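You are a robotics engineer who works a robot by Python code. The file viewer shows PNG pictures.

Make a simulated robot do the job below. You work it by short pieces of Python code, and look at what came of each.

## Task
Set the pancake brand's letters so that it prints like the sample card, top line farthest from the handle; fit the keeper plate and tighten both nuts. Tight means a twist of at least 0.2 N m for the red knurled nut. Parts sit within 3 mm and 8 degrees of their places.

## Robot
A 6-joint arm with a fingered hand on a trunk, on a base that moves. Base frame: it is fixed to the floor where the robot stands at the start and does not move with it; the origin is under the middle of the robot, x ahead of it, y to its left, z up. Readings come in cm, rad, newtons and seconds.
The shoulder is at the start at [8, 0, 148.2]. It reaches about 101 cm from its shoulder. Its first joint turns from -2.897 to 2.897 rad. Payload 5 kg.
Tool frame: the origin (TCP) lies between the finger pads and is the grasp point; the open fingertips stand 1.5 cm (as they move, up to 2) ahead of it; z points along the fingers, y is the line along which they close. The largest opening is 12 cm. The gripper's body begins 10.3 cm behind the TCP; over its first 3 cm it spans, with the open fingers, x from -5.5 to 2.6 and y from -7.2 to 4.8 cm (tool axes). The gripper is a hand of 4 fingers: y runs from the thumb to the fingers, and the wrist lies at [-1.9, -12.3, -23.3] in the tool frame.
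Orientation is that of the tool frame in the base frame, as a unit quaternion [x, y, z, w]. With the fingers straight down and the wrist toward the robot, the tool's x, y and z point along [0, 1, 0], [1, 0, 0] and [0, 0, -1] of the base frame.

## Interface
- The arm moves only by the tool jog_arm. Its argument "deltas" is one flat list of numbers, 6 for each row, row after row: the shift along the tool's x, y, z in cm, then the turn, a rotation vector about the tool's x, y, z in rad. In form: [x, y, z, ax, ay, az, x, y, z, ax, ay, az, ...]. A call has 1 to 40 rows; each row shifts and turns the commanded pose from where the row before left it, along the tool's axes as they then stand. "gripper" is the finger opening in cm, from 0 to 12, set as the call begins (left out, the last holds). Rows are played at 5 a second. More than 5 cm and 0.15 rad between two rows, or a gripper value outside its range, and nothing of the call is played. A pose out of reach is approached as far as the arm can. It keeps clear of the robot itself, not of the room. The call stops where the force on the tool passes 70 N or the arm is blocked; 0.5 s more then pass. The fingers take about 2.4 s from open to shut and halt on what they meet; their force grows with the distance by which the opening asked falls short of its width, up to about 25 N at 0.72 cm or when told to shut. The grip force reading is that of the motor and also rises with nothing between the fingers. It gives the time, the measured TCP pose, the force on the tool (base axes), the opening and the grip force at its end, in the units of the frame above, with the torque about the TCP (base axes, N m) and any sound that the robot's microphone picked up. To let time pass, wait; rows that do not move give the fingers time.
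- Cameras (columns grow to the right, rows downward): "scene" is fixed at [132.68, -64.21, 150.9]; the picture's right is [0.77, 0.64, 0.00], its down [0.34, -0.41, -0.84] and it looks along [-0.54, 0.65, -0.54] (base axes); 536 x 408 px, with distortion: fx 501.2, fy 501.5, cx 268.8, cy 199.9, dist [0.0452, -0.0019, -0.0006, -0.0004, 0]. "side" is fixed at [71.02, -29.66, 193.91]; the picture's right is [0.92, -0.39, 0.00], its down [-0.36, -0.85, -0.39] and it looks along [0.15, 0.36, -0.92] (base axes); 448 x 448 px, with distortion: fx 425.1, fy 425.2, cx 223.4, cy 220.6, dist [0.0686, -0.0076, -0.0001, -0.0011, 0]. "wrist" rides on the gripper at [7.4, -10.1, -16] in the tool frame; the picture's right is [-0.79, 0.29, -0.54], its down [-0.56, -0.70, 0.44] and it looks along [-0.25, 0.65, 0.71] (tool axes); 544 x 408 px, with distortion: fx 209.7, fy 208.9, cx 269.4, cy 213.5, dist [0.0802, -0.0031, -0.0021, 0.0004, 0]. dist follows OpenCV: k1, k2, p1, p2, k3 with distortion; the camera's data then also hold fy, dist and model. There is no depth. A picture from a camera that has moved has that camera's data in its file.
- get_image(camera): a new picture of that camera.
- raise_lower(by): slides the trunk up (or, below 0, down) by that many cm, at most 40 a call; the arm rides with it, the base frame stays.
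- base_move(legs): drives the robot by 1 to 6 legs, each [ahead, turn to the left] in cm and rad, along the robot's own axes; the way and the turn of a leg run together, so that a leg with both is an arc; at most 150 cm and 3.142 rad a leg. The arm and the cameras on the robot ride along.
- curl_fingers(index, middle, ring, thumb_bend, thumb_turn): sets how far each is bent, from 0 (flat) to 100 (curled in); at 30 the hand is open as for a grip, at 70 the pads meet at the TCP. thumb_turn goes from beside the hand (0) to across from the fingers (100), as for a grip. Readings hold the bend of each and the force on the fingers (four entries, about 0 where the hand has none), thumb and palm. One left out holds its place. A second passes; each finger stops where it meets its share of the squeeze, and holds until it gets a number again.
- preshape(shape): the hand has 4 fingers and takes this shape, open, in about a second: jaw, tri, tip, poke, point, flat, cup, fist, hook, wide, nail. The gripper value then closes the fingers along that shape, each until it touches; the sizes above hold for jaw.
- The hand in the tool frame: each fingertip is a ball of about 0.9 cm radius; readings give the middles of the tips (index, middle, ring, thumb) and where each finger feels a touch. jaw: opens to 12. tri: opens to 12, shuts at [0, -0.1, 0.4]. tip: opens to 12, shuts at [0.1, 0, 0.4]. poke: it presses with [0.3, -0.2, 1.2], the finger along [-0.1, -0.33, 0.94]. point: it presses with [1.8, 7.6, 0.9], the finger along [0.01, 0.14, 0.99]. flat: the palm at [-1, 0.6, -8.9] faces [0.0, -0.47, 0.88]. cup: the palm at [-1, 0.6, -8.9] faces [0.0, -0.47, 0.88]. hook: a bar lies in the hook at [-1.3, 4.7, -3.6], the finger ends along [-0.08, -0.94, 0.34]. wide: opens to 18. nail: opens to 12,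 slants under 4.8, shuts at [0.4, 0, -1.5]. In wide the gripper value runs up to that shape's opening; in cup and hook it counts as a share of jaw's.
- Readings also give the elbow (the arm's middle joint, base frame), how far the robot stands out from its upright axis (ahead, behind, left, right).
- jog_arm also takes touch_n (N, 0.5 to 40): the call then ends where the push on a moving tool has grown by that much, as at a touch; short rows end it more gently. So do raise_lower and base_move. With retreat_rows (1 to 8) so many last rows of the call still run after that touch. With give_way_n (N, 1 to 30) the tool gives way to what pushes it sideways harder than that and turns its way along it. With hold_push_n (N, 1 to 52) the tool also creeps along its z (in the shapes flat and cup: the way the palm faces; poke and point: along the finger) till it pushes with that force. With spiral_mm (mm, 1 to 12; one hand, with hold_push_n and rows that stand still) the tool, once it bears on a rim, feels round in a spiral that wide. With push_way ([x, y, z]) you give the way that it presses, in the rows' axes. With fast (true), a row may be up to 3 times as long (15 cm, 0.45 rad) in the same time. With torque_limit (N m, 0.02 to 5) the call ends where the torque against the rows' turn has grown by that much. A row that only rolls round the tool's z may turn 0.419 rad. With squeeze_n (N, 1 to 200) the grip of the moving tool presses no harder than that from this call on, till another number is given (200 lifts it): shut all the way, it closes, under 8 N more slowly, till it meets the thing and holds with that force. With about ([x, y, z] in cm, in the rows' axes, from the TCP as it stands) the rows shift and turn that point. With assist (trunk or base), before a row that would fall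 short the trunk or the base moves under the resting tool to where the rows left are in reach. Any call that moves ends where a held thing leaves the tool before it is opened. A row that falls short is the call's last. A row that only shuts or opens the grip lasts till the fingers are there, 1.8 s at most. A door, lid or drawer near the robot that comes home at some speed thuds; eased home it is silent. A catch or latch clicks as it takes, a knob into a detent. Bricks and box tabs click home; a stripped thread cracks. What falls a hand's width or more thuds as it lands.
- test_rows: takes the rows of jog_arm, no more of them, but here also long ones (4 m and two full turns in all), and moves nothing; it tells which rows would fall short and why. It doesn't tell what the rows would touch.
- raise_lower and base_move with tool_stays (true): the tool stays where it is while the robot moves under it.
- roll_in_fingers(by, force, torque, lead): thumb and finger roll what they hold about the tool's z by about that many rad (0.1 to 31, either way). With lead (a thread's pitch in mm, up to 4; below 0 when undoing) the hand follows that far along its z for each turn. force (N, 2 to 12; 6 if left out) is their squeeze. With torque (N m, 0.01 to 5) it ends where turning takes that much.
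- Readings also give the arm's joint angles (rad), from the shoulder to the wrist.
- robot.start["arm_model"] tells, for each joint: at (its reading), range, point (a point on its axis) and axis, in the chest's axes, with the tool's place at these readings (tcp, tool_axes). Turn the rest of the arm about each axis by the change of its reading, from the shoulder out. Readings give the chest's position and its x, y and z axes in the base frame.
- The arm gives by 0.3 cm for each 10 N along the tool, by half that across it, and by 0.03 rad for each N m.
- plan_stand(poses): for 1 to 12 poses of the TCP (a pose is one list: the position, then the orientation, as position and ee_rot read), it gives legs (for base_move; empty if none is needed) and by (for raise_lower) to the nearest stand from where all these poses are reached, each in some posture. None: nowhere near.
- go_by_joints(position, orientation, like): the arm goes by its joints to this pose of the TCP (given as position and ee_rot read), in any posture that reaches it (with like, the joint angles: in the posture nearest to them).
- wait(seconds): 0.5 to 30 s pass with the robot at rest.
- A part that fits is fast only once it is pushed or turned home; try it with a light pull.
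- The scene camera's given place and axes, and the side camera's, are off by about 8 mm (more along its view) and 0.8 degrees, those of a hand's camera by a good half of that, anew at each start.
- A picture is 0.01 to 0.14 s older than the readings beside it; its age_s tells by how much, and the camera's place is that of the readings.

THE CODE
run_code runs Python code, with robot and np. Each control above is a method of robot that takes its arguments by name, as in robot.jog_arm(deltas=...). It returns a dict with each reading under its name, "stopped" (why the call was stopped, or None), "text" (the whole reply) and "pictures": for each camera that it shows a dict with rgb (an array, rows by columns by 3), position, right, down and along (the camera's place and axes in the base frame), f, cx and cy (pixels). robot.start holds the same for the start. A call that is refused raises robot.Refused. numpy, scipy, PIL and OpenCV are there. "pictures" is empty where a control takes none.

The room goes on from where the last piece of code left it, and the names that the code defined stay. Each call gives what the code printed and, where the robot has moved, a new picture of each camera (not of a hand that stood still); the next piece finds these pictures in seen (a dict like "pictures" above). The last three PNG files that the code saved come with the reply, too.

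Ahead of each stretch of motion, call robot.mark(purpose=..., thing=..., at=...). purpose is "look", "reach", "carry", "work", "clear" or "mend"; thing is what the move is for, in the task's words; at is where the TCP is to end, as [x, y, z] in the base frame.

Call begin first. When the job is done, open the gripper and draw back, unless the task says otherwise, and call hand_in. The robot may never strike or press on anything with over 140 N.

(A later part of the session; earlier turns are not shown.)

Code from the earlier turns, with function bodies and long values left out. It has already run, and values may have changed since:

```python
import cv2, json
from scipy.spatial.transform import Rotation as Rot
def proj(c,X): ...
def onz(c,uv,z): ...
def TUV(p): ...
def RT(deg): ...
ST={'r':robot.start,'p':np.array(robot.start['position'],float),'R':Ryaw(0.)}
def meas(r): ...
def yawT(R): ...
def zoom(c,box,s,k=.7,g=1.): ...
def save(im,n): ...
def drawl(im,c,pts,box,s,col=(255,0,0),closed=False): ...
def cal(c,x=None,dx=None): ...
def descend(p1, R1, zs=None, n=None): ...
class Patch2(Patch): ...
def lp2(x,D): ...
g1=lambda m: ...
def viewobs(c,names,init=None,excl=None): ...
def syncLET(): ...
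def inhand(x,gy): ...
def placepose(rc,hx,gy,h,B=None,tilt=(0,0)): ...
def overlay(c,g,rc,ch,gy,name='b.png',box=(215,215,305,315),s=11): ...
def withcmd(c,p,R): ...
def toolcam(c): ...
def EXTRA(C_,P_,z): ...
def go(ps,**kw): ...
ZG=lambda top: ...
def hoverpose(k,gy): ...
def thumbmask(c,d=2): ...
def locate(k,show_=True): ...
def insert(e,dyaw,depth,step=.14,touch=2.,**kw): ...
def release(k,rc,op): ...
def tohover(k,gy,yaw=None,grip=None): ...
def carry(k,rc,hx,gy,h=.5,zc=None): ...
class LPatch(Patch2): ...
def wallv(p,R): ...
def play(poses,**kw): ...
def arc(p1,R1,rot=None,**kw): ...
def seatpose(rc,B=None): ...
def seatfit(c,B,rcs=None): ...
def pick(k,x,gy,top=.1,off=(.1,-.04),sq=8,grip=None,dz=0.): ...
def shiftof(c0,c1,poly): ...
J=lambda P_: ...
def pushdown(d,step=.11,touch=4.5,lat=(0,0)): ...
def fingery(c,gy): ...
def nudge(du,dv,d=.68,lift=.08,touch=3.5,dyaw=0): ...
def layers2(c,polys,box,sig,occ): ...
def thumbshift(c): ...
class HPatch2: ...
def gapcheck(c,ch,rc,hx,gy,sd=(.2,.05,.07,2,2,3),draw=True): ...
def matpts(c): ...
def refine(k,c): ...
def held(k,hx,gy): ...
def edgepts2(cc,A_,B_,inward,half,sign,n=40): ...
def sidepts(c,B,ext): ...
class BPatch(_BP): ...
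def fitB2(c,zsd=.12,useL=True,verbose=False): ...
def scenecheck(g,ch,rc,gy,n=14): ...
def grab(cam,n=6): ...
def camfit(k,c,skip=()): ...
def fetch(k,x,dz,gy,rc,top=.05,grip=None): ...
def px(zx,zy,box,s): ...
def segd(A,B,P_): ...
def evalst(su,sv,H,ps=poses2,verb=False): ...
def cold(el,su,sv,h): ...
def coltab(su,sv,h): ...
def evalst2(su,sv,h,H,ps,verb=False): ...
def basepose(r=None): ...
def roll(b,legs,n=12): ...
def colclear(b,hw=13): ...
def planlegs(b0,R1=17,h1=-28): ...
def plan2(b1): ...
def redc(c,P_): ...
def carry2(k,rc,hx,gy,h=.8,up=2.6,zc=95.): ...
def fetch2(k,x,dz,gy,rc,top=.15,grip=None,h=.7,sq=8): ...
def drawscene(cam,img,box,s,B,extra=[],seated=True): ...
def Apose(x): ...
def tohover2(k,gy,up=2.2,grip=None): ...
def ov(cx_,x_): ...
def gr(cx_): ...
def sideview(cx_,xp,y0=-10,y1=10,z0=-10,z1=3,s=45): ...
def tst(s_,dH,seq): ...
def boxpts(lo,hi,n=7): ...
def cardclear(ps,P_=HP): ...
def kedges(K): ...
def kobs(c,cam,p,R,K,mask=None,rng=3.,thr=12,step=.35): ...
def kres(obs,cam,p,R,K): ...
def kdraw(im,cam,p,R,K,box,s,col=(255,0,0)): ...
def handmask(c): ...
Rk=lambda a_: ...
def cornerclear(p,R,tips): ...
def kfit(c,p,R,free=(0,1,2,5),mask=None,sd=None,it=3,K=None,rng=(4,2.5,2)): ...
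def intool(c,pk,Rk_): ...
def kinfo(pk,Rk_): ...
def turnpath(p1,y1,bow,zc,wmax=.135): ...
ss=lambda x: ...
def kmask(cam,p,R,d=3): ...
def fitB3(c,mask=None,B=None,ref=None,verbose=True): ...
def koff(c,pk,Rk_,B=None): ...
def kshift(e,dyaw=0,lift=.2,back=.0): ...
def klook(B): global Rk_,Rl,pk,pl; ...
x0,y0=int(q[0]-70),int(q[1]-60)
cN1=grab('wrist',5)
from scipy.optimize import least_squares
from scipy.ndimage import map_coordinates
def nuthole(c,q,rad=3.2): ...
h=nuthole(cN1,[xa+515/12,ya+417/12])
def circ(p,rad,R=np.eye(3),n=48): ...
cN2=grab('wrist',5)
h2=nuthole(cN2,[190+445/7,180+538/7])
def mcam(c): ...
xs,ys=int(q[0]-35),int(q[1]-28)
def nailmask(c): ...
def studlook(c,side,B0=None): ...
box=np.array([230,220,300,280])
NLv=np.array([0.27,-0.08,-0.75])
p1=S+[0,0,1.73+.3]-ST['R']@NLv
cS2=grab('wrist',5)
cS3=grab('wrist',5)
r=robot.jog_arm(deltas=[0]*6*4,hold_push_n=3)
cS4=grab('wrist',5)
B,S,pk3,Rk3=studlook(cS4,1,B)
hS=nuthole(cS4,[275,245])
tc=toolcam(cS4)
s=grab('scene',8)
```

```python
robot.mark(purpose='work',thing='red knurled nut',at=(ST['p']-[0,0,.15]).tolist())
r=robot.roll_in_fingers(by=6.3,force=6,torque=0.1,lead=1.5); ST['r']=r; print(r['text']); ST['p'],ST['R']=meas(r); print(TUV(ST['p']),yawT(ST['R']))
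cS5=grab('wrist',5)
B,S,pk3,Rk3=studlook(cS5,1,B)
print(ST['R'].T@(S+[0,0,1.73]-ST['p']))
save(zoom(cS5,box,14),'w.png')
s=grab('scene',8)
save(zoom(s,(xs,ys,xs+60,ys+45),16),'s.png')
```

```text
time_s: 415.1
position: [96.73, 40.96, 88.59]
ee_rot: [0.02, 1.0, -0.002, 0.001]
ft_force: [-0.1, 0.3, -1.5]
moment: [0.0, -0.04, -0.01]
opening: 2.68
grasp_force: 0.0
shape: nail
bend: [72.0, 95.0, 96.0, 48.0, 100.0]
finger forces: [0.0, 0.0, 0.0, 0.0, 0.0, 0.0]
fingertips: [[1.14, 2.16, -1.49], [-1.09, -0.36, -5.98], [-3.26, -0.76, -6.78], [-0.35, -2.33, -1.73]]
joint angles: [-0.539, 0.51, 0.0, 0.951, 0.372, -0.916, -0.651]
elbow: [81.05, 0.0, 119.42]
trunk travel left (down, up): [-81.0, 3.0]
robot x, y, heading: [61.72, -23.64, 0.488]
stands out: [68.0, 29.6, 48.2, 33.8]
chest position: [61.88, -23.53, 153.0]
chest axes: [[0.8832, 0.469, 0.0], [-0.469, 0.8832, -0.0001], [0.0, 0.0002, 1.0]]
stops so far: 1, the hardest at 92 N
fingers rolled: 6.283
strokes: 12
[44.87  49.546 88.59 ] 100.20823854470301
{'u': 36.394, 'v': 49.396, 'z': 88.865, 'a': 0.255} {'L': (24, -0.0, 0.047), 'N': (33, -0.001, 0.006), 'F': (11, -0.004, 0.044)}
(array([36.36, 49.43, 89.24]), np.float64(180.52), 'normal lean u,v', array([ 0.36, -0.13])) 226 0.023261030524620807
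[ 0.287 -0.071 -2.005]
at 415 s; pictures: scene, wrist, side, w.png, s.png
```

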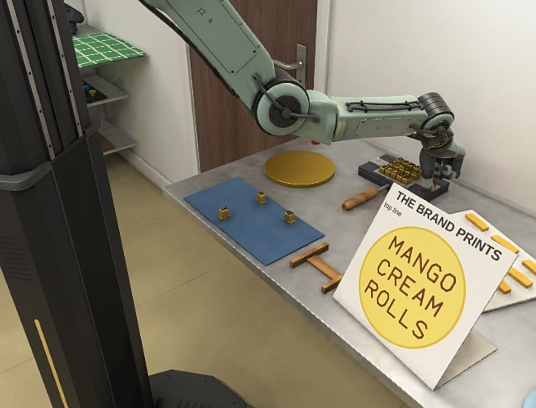

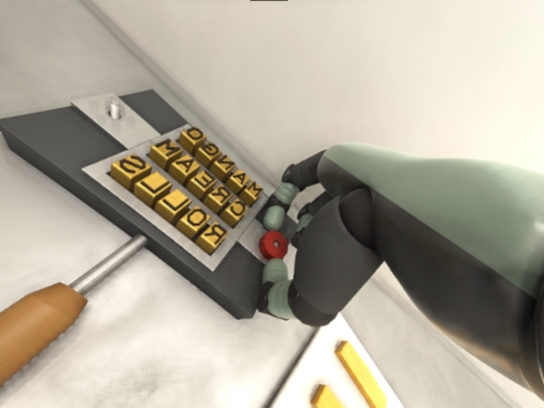

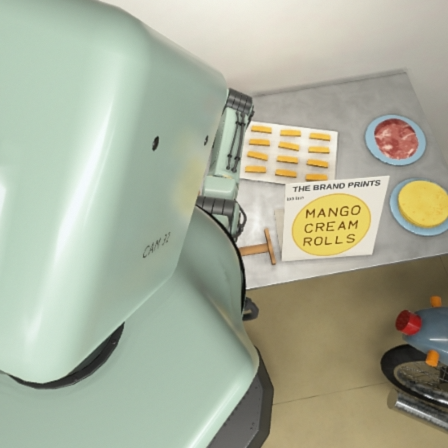

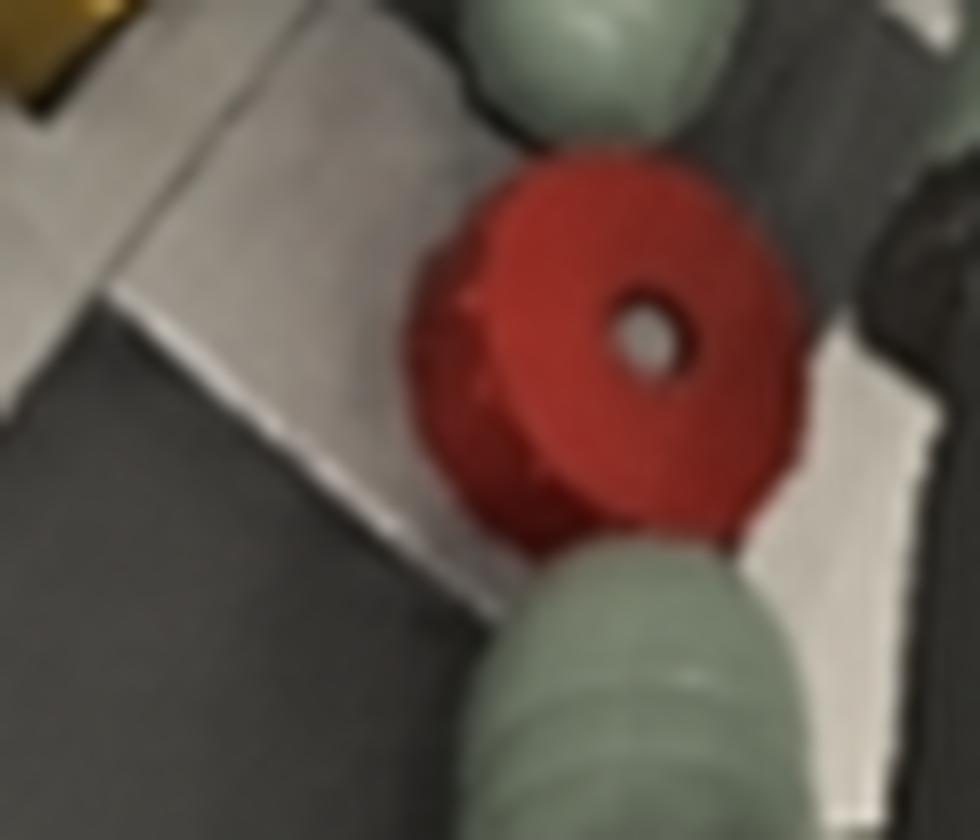

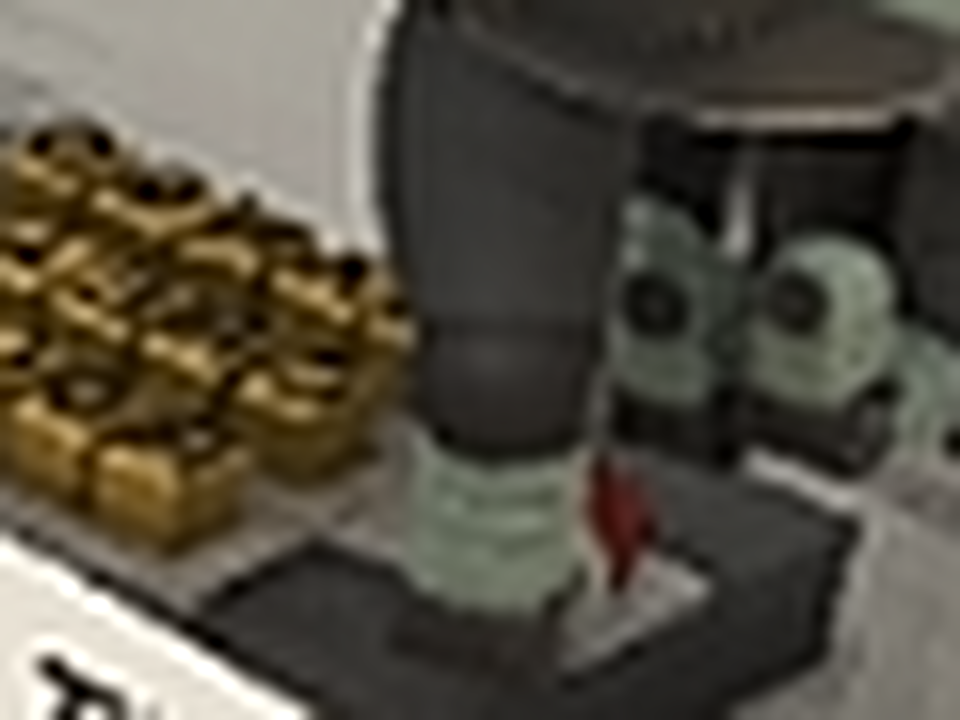

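```python
def redness(c):
    im=c['avg']; return (im[...,0]-im[...,1])/(im[...,0]+im[...,1]+20)
def nutsil(c,q,n=60):
    # silhouette points of the red nut, with the colour just outside
    rd=redness(c); im=c['avg']; pts=[]
    for a in np.arange(n)*2*np.pi/n:
        t=np.arange(7,20,.1); xs_=q[0]+t*np.cos(a); ys_=q[1]+t*np.sin(a)
        ch=[map_coordinates(im[...,k],[ys_,xs_],order=1) for k in range(3)]; d=ch[0]-ch[1]
        i=np.where(map_coordinates(rd,[ys_,xs_],order=1)>.2)[0]
        if not len(i) or i[-1]>len(t)-25: continue
        j=i[-1]; out=np.array([x[j+22] for x in ch]); 
        if out[1]>out[0]+1.5: continue   # green finger
        din=d[max(0,j-18)]; dout=d[j+22]; k=np.where(d[:j+22]>(din+dout)/2)[0][-1]
        pts.append((xs_[k],ys_[k]))
    return np.array(pts)
def hullres(cam,P,pts,rad,hh):
    uv=np.r_[proj(cam,circ(P,rad,n=90)),proj(cam,circ(P-[0,0,hh],rad,n=90))].astype(np.float32); H=cv2.convexHull(uv)
    return np.array([-cv2.pointPolygonTest(H,(float(x),float(y)),True) for x,y in pts])
def nutz(c,side,B0,rad=1.28,hh=.93,show=None):
    B,S,pk,Rk3=studlook(c,side,B0); cc=cal(c); q=proj(cc,S+[0,0,1.15])[0]; pts=nutsil(c,q)
    view=(S-cc['position'])*[1,1,0]; view/=np.linalg.norm(view); lat=np.cross([0,0,1],view)
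    f=lambda x: hullres(cc,S+lat*x[1]+[0,0,x[0]],pts,x[2],hh)
    o=least_squares(f,[1.7,0.01,rad],loss='soft_l1',f_scale=.3,diff_step=None,x_scale=.1,jac=lambda x:np.array([(f(x+d)-f(x-d))/.04 for d in np.eye(3)*.02]).T)
    print('nut top over brand %.2f, over keeper %.2f, lateral %.2f, radius %.2f'%(o.x[0],o.x[0]-(pk[2]-S[2]),o.x[1],o.x[2]),len(pts),np.abs(o.fun).mean().round(2))
    if show:
        bx=np.array([int(q[0])-30,int(q[1])-28,int(q[0])+30,int(q[1])+28]); im=zoom(c,bx,14).copy(); P=S+lat*o.x[1]+[0,0,o.x[0]]
        drawl(im,cc,circ(P,o.x[2]),bx,14,(0,255,255),True); drawl(im,cc,circ(P-[0,0,hh],o.x[2]),bx,14,(0,0,255),True); drawl(im,cc,circ(S+[0,0,.4],o.x[2]),bx,14,(0,255,0),True)
        for p_ in pts: cv2.circle(im,tuple(np.round((p_-bx[:2]+.5)*14-.5).astype(int).tolist()),2,(255,255,0),-1)
        save(im,show)
    return o.x,B,S
_=nutz(cS4,1,B,show='a.png'); _=nutz(cS5,1,B,show='b.png')
```

```text
{'u': 36.452, 'v': 49.297, 'z': 88.862, 'a': 0.368} {'L': (25, 0.003, 0.042), 'N': (34, 0.0, 0.006), 'F': (11, -0.004, 0.021)}
(array([36.43, 49.33, 89.26]), np.float64(180.69), 'normal lean u,v', array([ 0.36, -0.13])) 238 0.0227292513020676
nut top over brand 1.85, over keeper 1.45, lateral 0.02, radius 1.25 42 0.59
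{'u': 36.394, 'v': 49.396, 'z': 88.865, 'a': 0.255} {'L': (24, -0.0, 0.047), 'N': (33, -0.0, 0.006), 'F': (11, -0.004, 0.044)}
(array([36.36, 49.43, 89.24]), np.float64(180.52), 'normal lean u,v', array([ 0.36, -0.13])) 226 0.02326102009889386
nut top over brand 1.71, over keeper 1.33, lateral 0.04, radius 1.26 54 0.53
at 415 s; pictures: a.png, b.png
```

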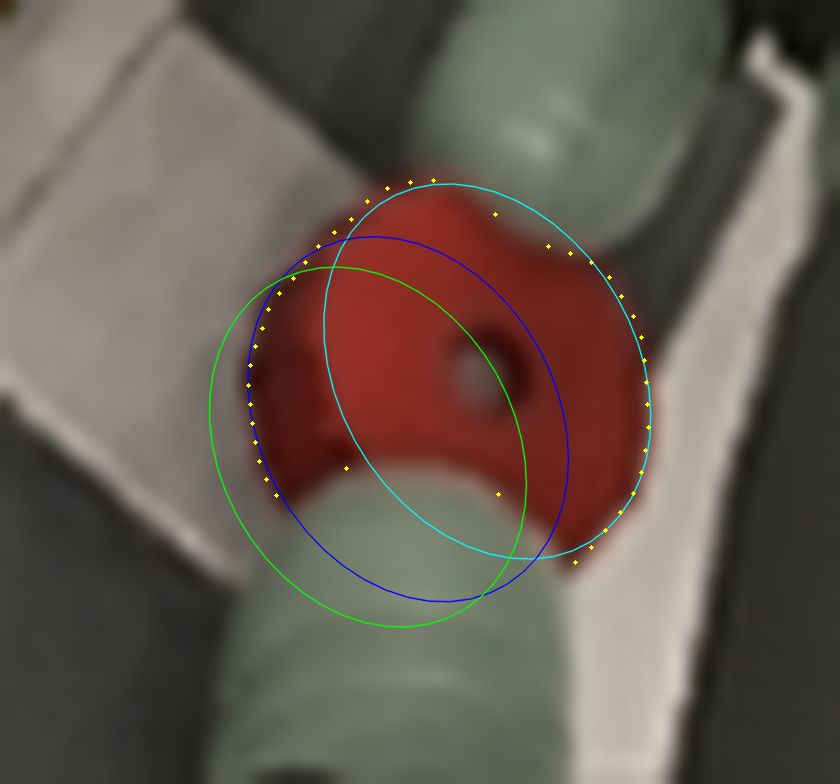

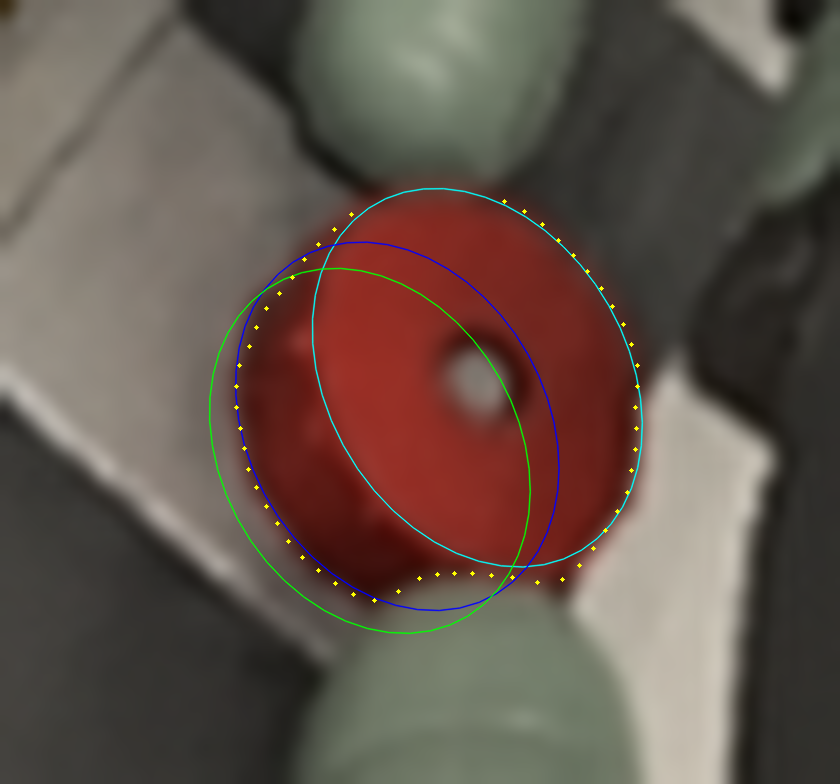

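```python
robot.mark(purpose='work',thing='red knurled nut',at=(ST['p']-[0,0,.3]).tolist())
r=robot.roll_in_fingers(by=25,force=6,torque=0.1,lead=1.0); ST['r']=r; print(r['text']); ST['p'],ST['R']=meas(r); print(TUV(ST['p']),yawT(ST['R']))
cS6=grab('wrist',5)
x_,B,S=nutz(cS6,1,B,show='b.png'); print(ST['R'].T@(S+[0,0,x_[0]]-ST['p']))
```

```text
time_s: 490.1
position: [98.1, 42.12, 88.49]
ee_rot: [0.008, 0.999, -0.033, -0.042]
ft_force: [-0.1, -0.6, 0.5]
moment: [-0.02, 0.02, -0.01]
opening: 4.62
grasp_force: 0.0
shape: nail
bend: [66.0, 93.0, 95.0, 42.0, 100.0]
finger forces: [0.1, 0.0, 0.0, 0.1, 0.0, 0.0]
fingertips: [[0.33, 3.07, -1.47], [-1.04, -0.33, -5.5], [-3.24, -0.79, -6.61], [0.21, -3.46, -1.56]]
joint angles: [-0.511, 0.824, 0.0, 0.265, 0.572, -0.696, -0.899]
elbow: [86.67, 7.64, 131.52]
trunk travel left (down, up): [-84.3, -0.3]
robot x, y, heading: [61.72, -23.64, 0.488]
stands out: [70.7, 29.6, 48.6, 33.8]
chest position: [61.73, -23.66, 156.4]
chest axes: [[0.8831, 0.4691, -0.0002], [-0.4691, 0.8831, -0.0002], [0.0001, 0.0003, 1.0]]
stops so far: 1, the hardest at 92 N
fingers rolled: 7.767
strokes: 12
stopped: the twist at the wrist rose to the torque asked for
[45.956 50.975 88.49 ] 101.7420002213297
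{'u': 36.495, 'v': 49.418, 'z': 88.839, 'a': 0.435} {'L': (20, -0.003, 0.03), 'R': (7, 0.004, 0.009), 'N': (30, 0.002, 0.005), 'F': (13, -0.008, 0.015)}
(array([36.4 , 49.41, 89.24]), np.float64(181.17), 'normal lean u,v', array([ 0.36, -0.13])) 240 0.019886950133980452
nut top over brand 1.56, over keeper 1.16, lateral 0.01, radius 1.29 60 0.25
[ 1.686 -1.332 -1.691]
at 490 s; pictures: scene, wrist, side, b.png
```

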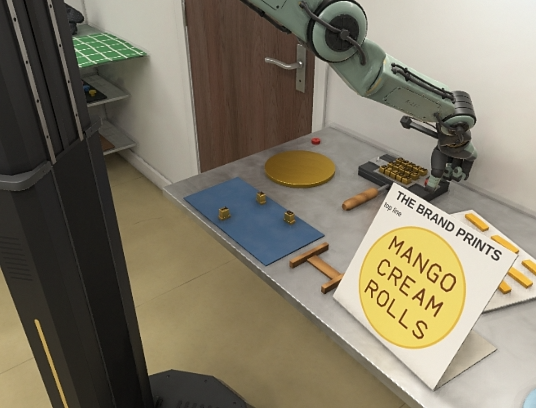

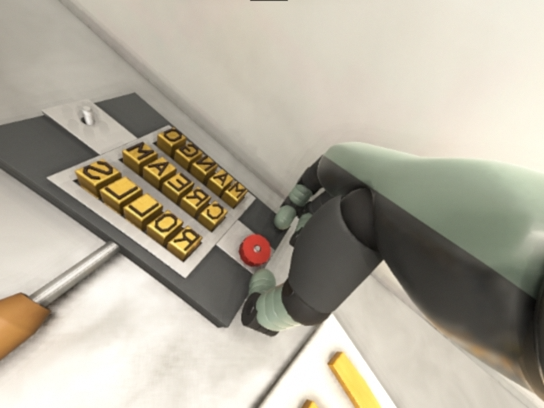

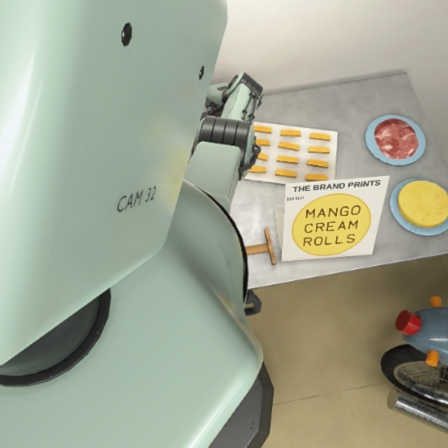

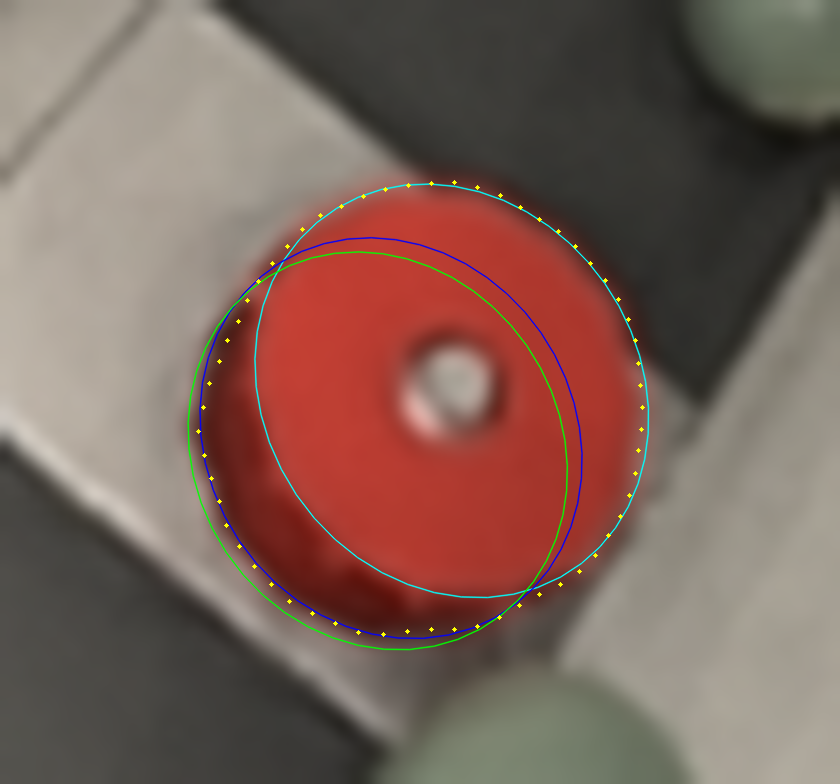

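```python
save(zoom(cS6,(30,80,310,340),4),'w.png')
def topedge(c,q,cam,P,rad):
    # border between the bright top and the darker side
    im=c['avg'][...,0]; uv=proj(cam,circ(P,rad,n=60)); uvb=proj(cam,circ(P-[0,0,.9],rad,n=60)); ctr=proj(cam,P)[0]; pts=[]
    for a,b in zip(uv,uvb):
        n_=(a-ctr)/np.linalg.norm(a-ctr)
        if (b-a)@n_<3.2: continue
        t=np.arange(-2.5,2.5,.1); v=map_coordinates(im,[a[1]+t*n_[1],a[0]+t*n_[0]],order=1)
        if v[0]-v[-1]<25: continue
        k=np.where(v>(v[0]+v[-1])/2)[0][-1]; pts.append(a+t[k]*n_)
    return np.array(pts)
def nutfull(c,P0):
    cc=cal(c); q=proj(cc,P0-[0,0,.45])[0]; pts=nutsil(c,q); tp=topedge(c,q,cc,P0,1.28)
    def f(x):
        P=np.r_[x[:2],P0[2]]; H=proj(cc,circ(P,x[2],n=90)).astype(np.float32)
        return np.r_[hullres(cc,P,pts,x[2],x[3]),[-cv2.pointPolygonTest(H,(float(a),float(b)),True) for a,b in tp]]
    o=least_squares(f,[P0[0],P0[1],1.28,.9],loss='cauchy',f_scale=.3,jac=lambda x:np.array([(f(x+d)-f(x-d))/.04 for d in np.eye(4)*.02]).T)
    print('offset',(o.x[:2]-P0[:2]).round(2),'radius %.2f height %.2f'%(o.x[2],o.x[3]),len(pts),len(tp),np.median(np.abs(o.fun)).round(2)); return o.x
_=nutfull(cS6,S+[0,0,x_[0]])
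x5,B5,S5=nutz(cS5,1,B); _=nutfull(cS5,S5+[0,0,x5[0]])
_=nutfull(cN1,onz(cal(cN1),h,87.7)[0]); _=nutfull(cN2,onz(cal(cN2),h2,87.7)[0]);
s=grab('scene',10)
save(zoom(s,(x0,y0,x0+140,y0+100),7),'s.png')
```

```text
offset [-0.02 -0.01] radius 1.30 height 0.89 60 14 0.17
{'u': 36.394, 'v': 49.396, 'z': 88.865, 'a': 0.255} {'L': (24, -0.0, 0.047), 'N': (33, -0.001, 0.006), 'F': (11, -0.003, 0.044)}
(array([36.36, 49.43, 89.24]), np.float64(180.52), 'normal lean u,v', array([ 0.36, -0.13])) 226 0.023260979677265148
nut top over brand 1.71, over keeper 1.33, lateral 0.04, radius 1.26 54 0.53
offset [-0.04  0.02] radius 1.28 height 0.94 54 15 0.24
offset [-0.02 -0.01] radius 1.25 height 0.77 60 11 0.15
offset [-0.02 -0.  ] radius 1.25 height 0.82 57 14 0.17
at 490 s; pictures: w.png, s.png
```

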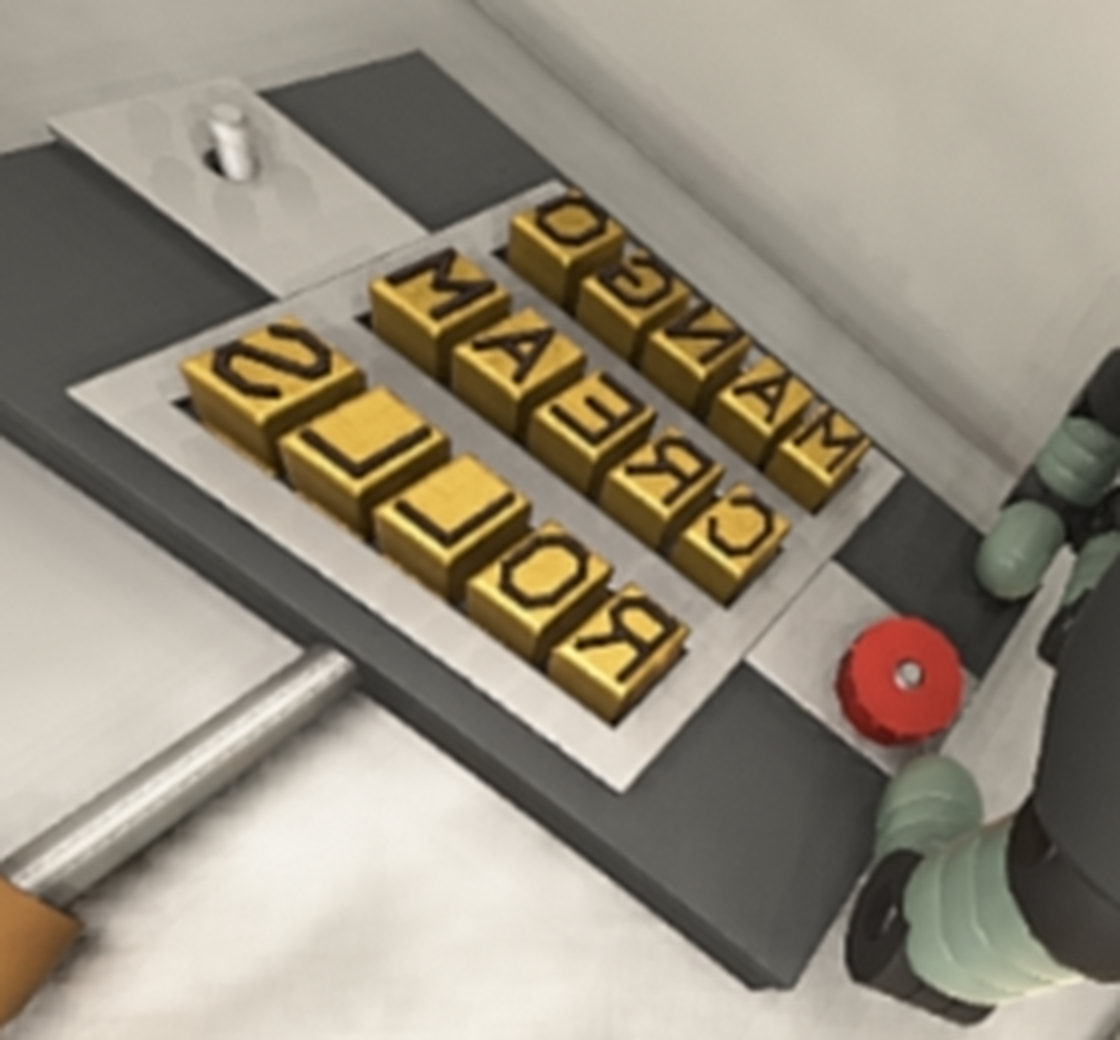

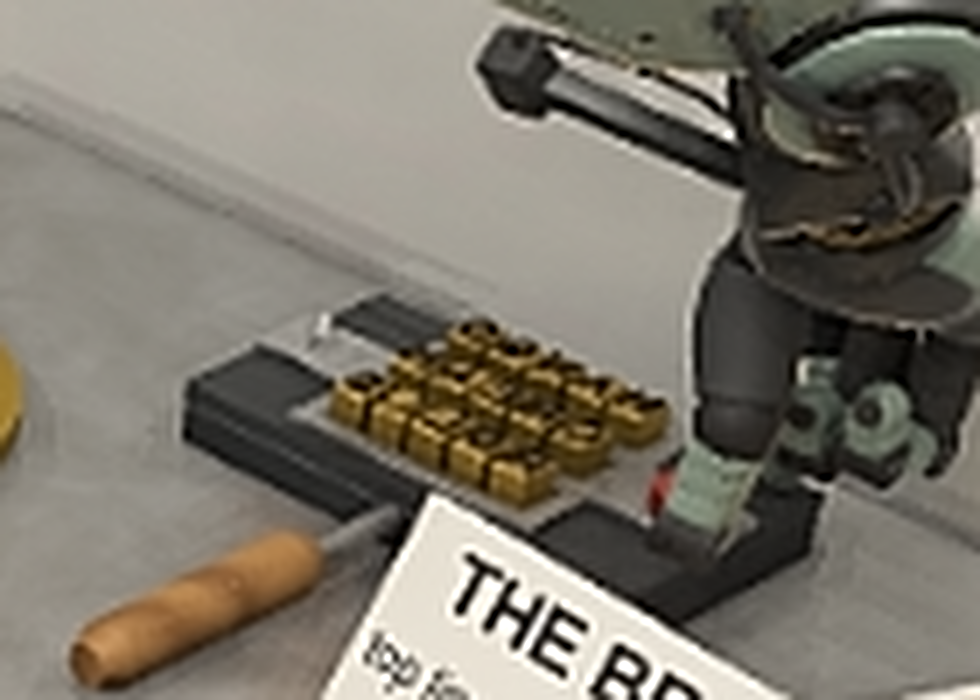

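```python
R1=RT(100); NL=np.array([0.3,-0.07,0])
p1=S-R1@NL; p1[2]=89.3
robot.mark(purpose='mend',thing='red knurled nut',at=p1.tolist())
rv=Rot.from_matrix(ST['R'].T@R1).as_rotvec(); p0=ST['p']; R0=ST['R']
ps=[(np.r_[p0[:2]+(p1-p0)[:2]*a,p0[2]+(p1[2]-p0[2])*b],R0@Rot.from_rotvec(rv*a).as_matrix()) for a,b in ((.15,.6),(.55,1),(.9,1),(1,1))]
r=go(ps,touch_n=6); print(r['stopped'],TUV(meas(r)[0]),r['joint angles'],r['chest position'],r['finger forces'])
r=robot.raise_lower(by=-9,tool_stays=True); ST['r']=r; ST['p'],ST['R']=meas(r); print(r['text']); print(TUV(ST['p']),yawT(ST['R']))
cS7=grab('wrist',5)
x_,B,S=nutz(cS7,1,B,show='b.png'); print(ST['R'].T@(S+[0,0,x_[0]]-ST['p']))
```

```text
None [44.914 49.669 89.   ] [-0.538, 0.543, 0.0, 0.806, 0.417, -0.812, -0.707] [61.71, -23.67, 156.4] [0.0, 0.1, 0.0, 0.1, 0.0, 0.1]
time_s: 494.2
position: [96.86, 41.04, 88.8]
ee_rot: [0.022, 1.0, 0.001, -0.003]
ft_force: [-0.1, 0.1, -0.4]
moment: [0.05, 0.03, 0.0]
opening: 4.29
grasp_force: 0.1
shape: nail
bend: [66.0, 93.0, 95.0, 47.0, 100.0]
finger forces: [0.0, 0.0, 0.1, 0.0, 0.1, 0.1]
fingertips: [[0.33, 3.07, -1.47], [-1.04, -0.33, -5.5], [-3.24, -0.79, -6.61], [0.22, -3.09, -1.68]]
joint angles: [-0.536, 0.487, 0.0, 1.157, 0.339, -1.084, -0.574]
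elbow: [80.58, -0.74, 113.25]
trunk travel left (down, up): [-75.3, 8.7]
robot x, y, heading: [61.72, -23.64, 0.488]
stands out: [68.1, 29.6, 48.1, 33.8]
chest position: [61.82, -23.49, 147.55]
chest axes: [[0.8832, 0.4691, 0.0], [-0.4691, 0.8832, -0.0001], [0.0, 0.0001, 1.0]]
stops so far: 1, the hardest at 92 N
[44.979 49.652 88.8  ] 99.97906918234648
{'u': 36.47, 'v': 49.431, 'z': 88.843, 'a': 0.288} {'L': (24, 0.002, 0.032), 'N': (32, -0.0, 0.005), 'F': (12, -0.004, 0.036)}
(array([36.4 , 49.43, 89.25]), np.float64(181.11), 'normal lean u,v', array([ 0.36, -0.13])) 231 0.022993602855103212
nut top over brand 1.55, over keeper 1.15, lateral 0.01, radius 1.28 60 0.25
[ 0.346 -0.121 -1.592]
at 494 s; pictures: scene, wrist, side, b.png
```

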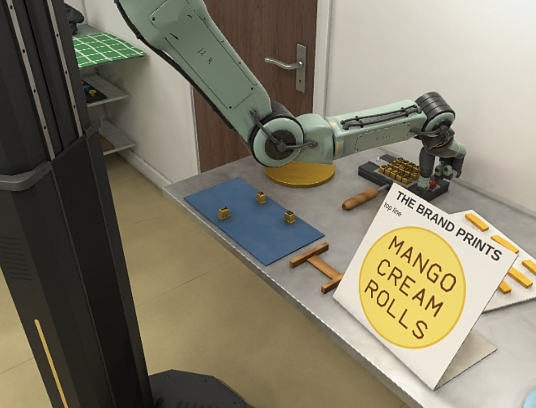

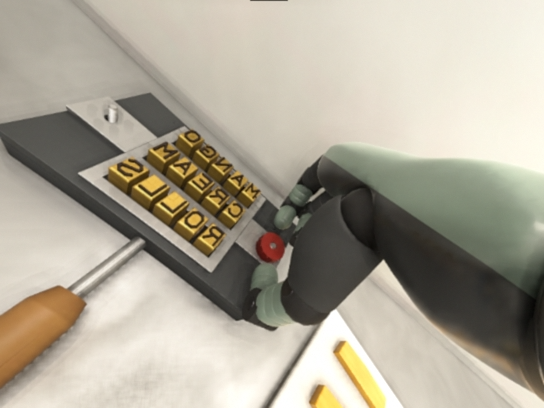

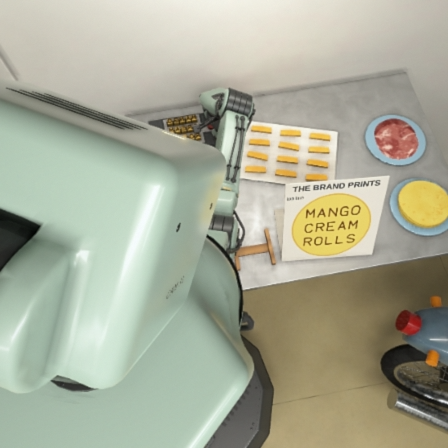

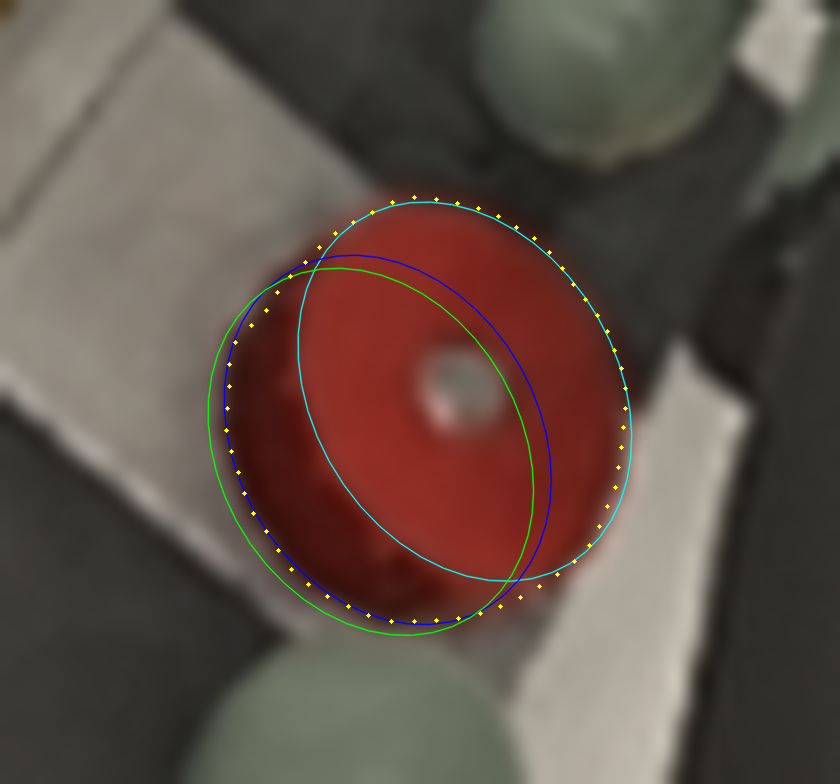

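```python
p1=ST['p']+ST['R']@[0.04,-0.05,0.36]
robot.mark(purpose='work',thing='red knurled nut',at=p1.tolist())
r=play([(p1,RT(100))]*2,gripper=3.1); print(r['stopped'],TUV(meas(r)[0]),r['fingertips'],r['ft_force'])
r=robot.roll_in_fingers(by=6.3,force=7,lead=0.5); ST['r']=r; print(r['text']); ST['p'],ST['R']=meas(r); print(TUV(ST['p']),yawT(ST['R']))
cS8=grab('wrist',5)
x_,B,S=nutz(cS8,1,B,show='b.png'); print(ST['R'].T@(S+[0,0,x_[0]]-ST['p']))
```

```text
None [44.883 49.395 88.59 ] [[0.44, 2.53, -1.59], [-1.13, -0.44, -5.63], [-3.24, -0.79, -6.61], [0.29, -2.64, -1.64]] [-0.2, 0.1, 0.3]
time_s: 522.1
position: [96.7, 40.95, 88.71]
ee_rot: [0.021, 1.0, 0.001, 0.003]
ft_force: [0.5, 0.4, 0.1]
mean force: [-0.17, 0.7, 0.23]
moment: [-0.02, 0.01, 0.04]
opening: 2.81
grasp_force: 0.1
shape: nail
bend: [71.0, 94.0, 96.0, 48.0, 100.0]
finger forces: [0.1, 0.0, 0.0, 0.0, 0.1, 0.0]
fingertips: [[1.06, 2.31, -1.46], [-1.11, -0.48, -5.81], [-3.34, -0.75, -6.81], [-0.27, -2.27, -1.62]]
joint angles: [-0.543, 0.48, 0.0, 1.168, 0.326, -1.082, -0.569]
elbow: [80.43, -0.7, 113.35]
trunk travel left (down, up): [-75.3, 8.7]
robot x, y, heading: [61.72, -23.64, 0.488]
stands out: [67.9, 29.6, 48.2, 33.8]
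chest position: [61.83, -23.48, 147.55]
chest axes: [[0.8832, 0.469, -0.0001], [-0.469, 0.8832, -0.0001], [0.0001, 0.0001, 1.0]]
stops so far: 1, the hardest at 92 N
fingers rolled: 6.231
strokes: 12
stopped: it turns too hard, or the strokes slip, at about 0.23 N m
[44.843 49.53  88.71 ] 100.09429346282742
{'u': 36.411, 'v': 49.348, 'z': 88.783, 'a': 0.394} {'L': (24, 0.002, 0.029), 'N': (33, 0.001, 0.007), 'F': (12, -0.005, 0.057)}
(array([36.33, 49.35, 89.18]), np.float64(181.13), 'normal lean u,v', array([ 0.36, -0.13])) 230 0.02409212427454932
nut top over brand 1.47, over keeper 1.07, lateral 0.09, radius 1.23 60 0.86
[ 0.241 -0.08  -1.541]
at 522 s; pictures: scene, wrist, side, b.png
```

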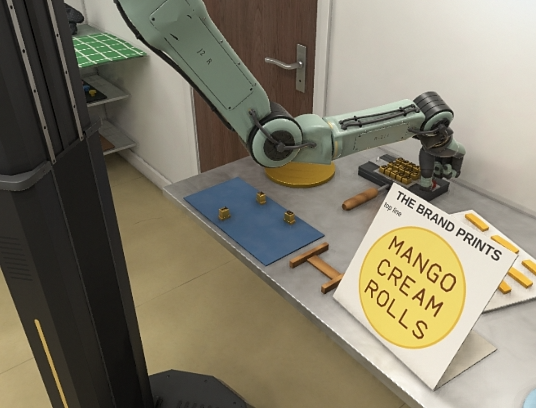

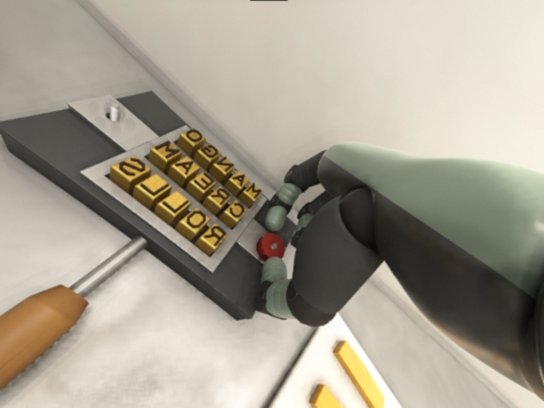

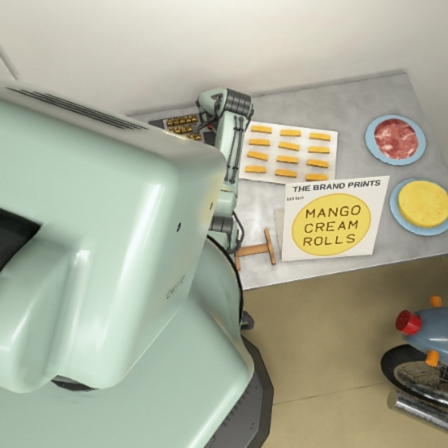

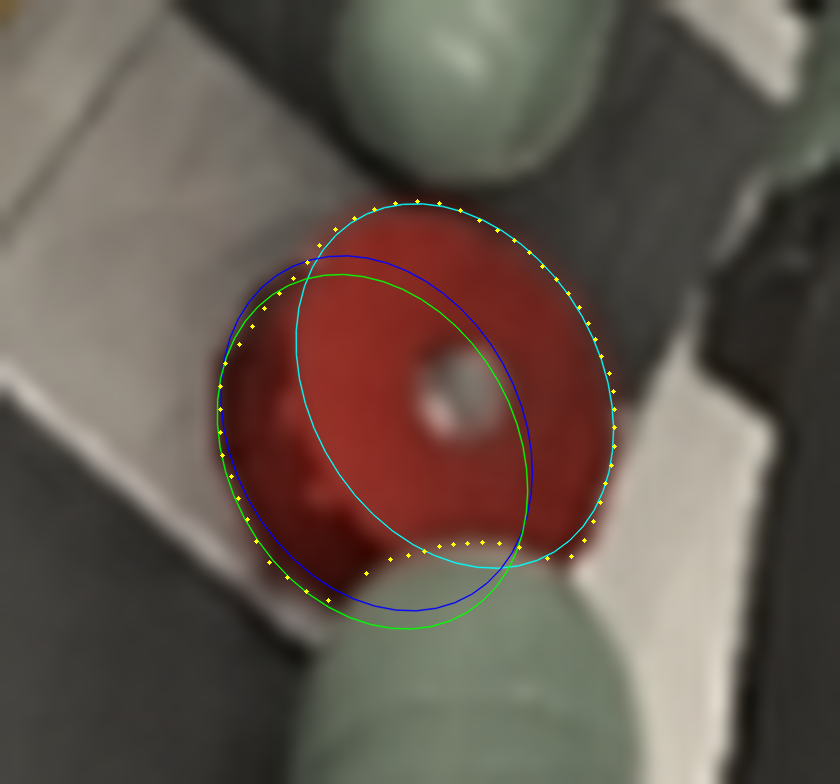

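```python
def nutsil(c,q,n=72):
    rd=redness(c); im=c['avg']; pts=[]
    for a in np.arange(n)*2*np.pi/n:
        t=np.arange(7,21,.1); xs_=q[0]+t*np.cos(a); ys_=q[1]+t*np.sin(a)
        ch=[map_coordinates(im[...,k],[ys_,xs_],order=1) for k in range(3)]; d=ch[0]-ch[1]
        i=np.where(map_coordinates(rd,[ys_,xs_],order=1)>.2)[0]
        if not len(i) or i[-1]>len(t)-40: continue
        j=i[-1]; out=np.array([x[j+38] for x in ch]); 
        if out[1]>out[0]+2.5: continue   # green finger
        din=d[max(0,j-18)]; dout=d[j+22]; k=np.where(d[:j+22]>(din+dout)/2)[0][-1]
        pts.append((xs_[k],ys_[k]))
    return np.array(pts)
for c_ in (cS4,cS5,cS7,cS8):
    x_,B,S=nutz(c_,1,B,show='b.png'); 
_=nutfull(cS8,S+[0,0,x_[0]]); print(ST['R'].T@(S+[0,0,x_[0]]-ST['p']))
print(robot.test_rows(deltas=[0,0,0,0,0,-.35,0,0,0,0,0,.95])['text'])
```

```text
{'u': 36.452, 'v': 49.297, 'z': 88.862, 'a': 0.368} {'L': (25, 0.003, 0.042), 'N': (34, 0.0, 0.006), 'F': (11, -0.004, 0.021)}
(array([36.43, 49.33, 89.26]), np.float64(180.69), 'normal lean u,v', array([ 0.36, -0.13])) 238 0.022729246998452357
nut top over brand 1.88, over keeper 1.48, lateral 0.04, radius 1.25 46 0.57
{'u': 36.394, 'v': 49.396, 'z': 88.865, 'a': 0.255} {'L': (24, -0.0, 0.047), 'N': (33, -0.0, 0.006), 'F': (11, -0.004, 0.044)}
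(array([36.36, 49.43, 89.24]), np.float64(180.52), 'normal lean u,v', array([ 0.36, -0.13])) 226 0.023261060891921037
nut top over brand 1.70, over keeper 1.32, lateral 0.02, radius 1.28 54 0.31
{'u': 36.471, 'v': 49.431, 'z': 88.843, 'a': 0.289} {'L': (24, 0.001, 0.032), 'N': (32, 0.0, 0.005), 'F': (12, -0.004, 0.035)}
(array([36.4 , 49.43, 89.25]), np.float64(181.11), 'normal lean u,v', array([ 0.36, -0.13])) 231 0.022993661928587095
nut top over brand 1.55, over keeper 1.15, lateral 0.01, radius 1.28 67 0.26
{'u': 36.411, 'v': 49.348, 'z': 88.783, 'a': 0.395} {'L': (24, 0.002, 0.029), 'N': (33, 0.001, 0.007), 'F': (12, -0.005, 0.057)}
(array([36.33, 49.35, 89.18]), np.float64(181.13), 'normal lean u,v', array([ 0.36, -0.13])) 230 0.02409209496607234
nut top over brand 1.43, over keeper 1.04, lateral 0.05, radius 1.26 57 0.41
offset [-0.05  0.01] radius 1.28 height 0.90 58 12 0.22
[ 0.241 -0.08  -1.509]
every row is in reach
fingertips at the last pose, as now bent (base frame): [[97.2, 43.5, 90.3], [97.3, 40.0, 94.6], [98.9, 38.4, 95.6], [95.6, 39.0, 90.5]]
at 522 s; pictures: scene, wrist, side, b.png
```

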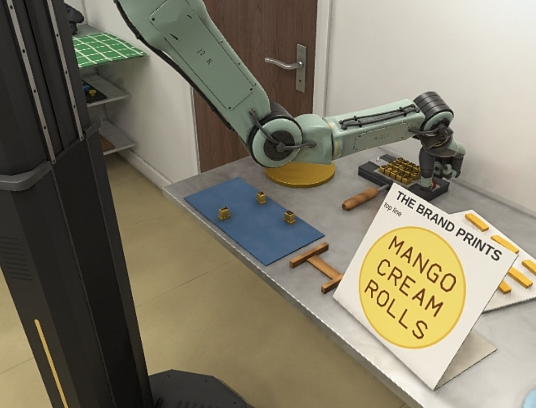

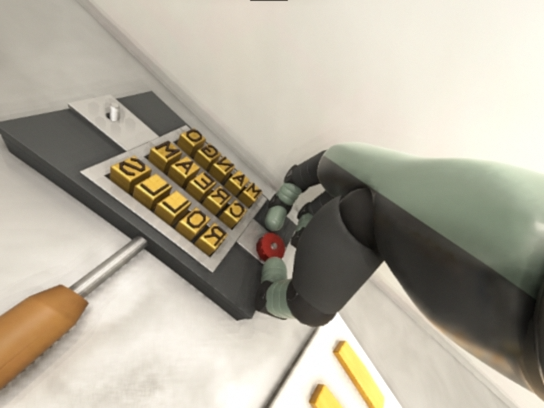

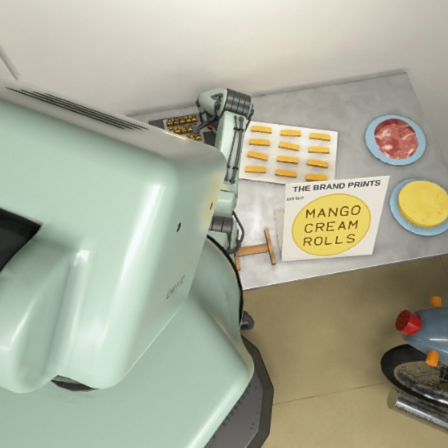

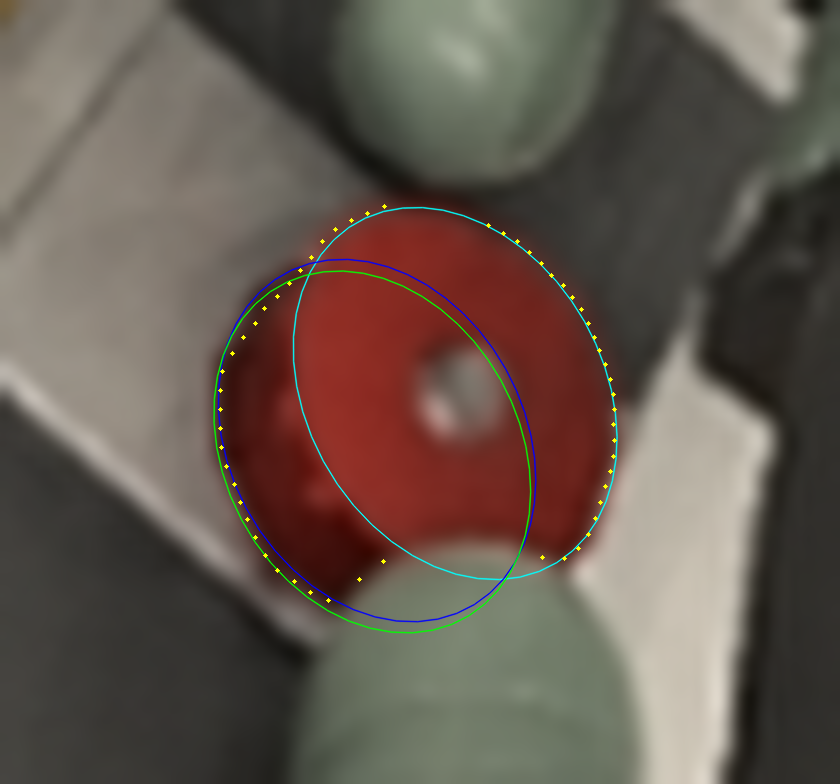

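```python
R1=RT(116); NL=np.array([0.31,-0.07,0]); p1=S-R1@NL; p1[2]=88.45
p0,R0=ST['p'],ST['R']; rv=Rot.from_matrix(R0.T@R1).as_rotvec()
ps=[(p0+(p1-p0)*a,R0@Rot.from_rotvec(rv*a).as_matrix()) for a in (.3,.7,1)]
robot.mark(purpose='work',thing='red knurled nut',at=p1.tolist())
r=go(ps,gripper=3.3,touch_n=5); print(r['stopped'],TUV(meas(r)[0]),r['fingertips'],r['ft_force'],r['finger forces'])
c=grab('wrist',5); x_,B,S=nutz(c,1,B,show='b.png'); loc=ST['R'].T@(S+[0,0,x_[0]]-ST['p']); print(loc)
```

```text
None [44.855 49.614 88.65 ] [[0.27, 2.62, -1.49], [-1.08, -0.52, -5.6], [-3.29, -0.77, -6.52], [0.37, -2.56, -1.71]] [0.5, 0.3, 0.5] [0.0, 0.1, 0.0, 0.0, 0.0, 0.0]
{'u': 36.426, 'v': 49.35, 'z': 88.688, 'a': 0.329} {'L': (26, 0.002, 0.035), 'N': (35, -0.001, 0.006), 'F': (8, -0.001, 0.015)}
(array([36.34, 49.35, 89.11]), np.float64(181.14), 'normal lean u,v', array([ 0.36, -0.13])) 208 0.029494308046943196
nut top over brand 1.47, over keeper 1.06, lateral 0.00, radius 1.28 55 0.17
[ 0.3   -0.083 -1.713]
at 523 s; pictures: scene, wrist, side, b.png
```

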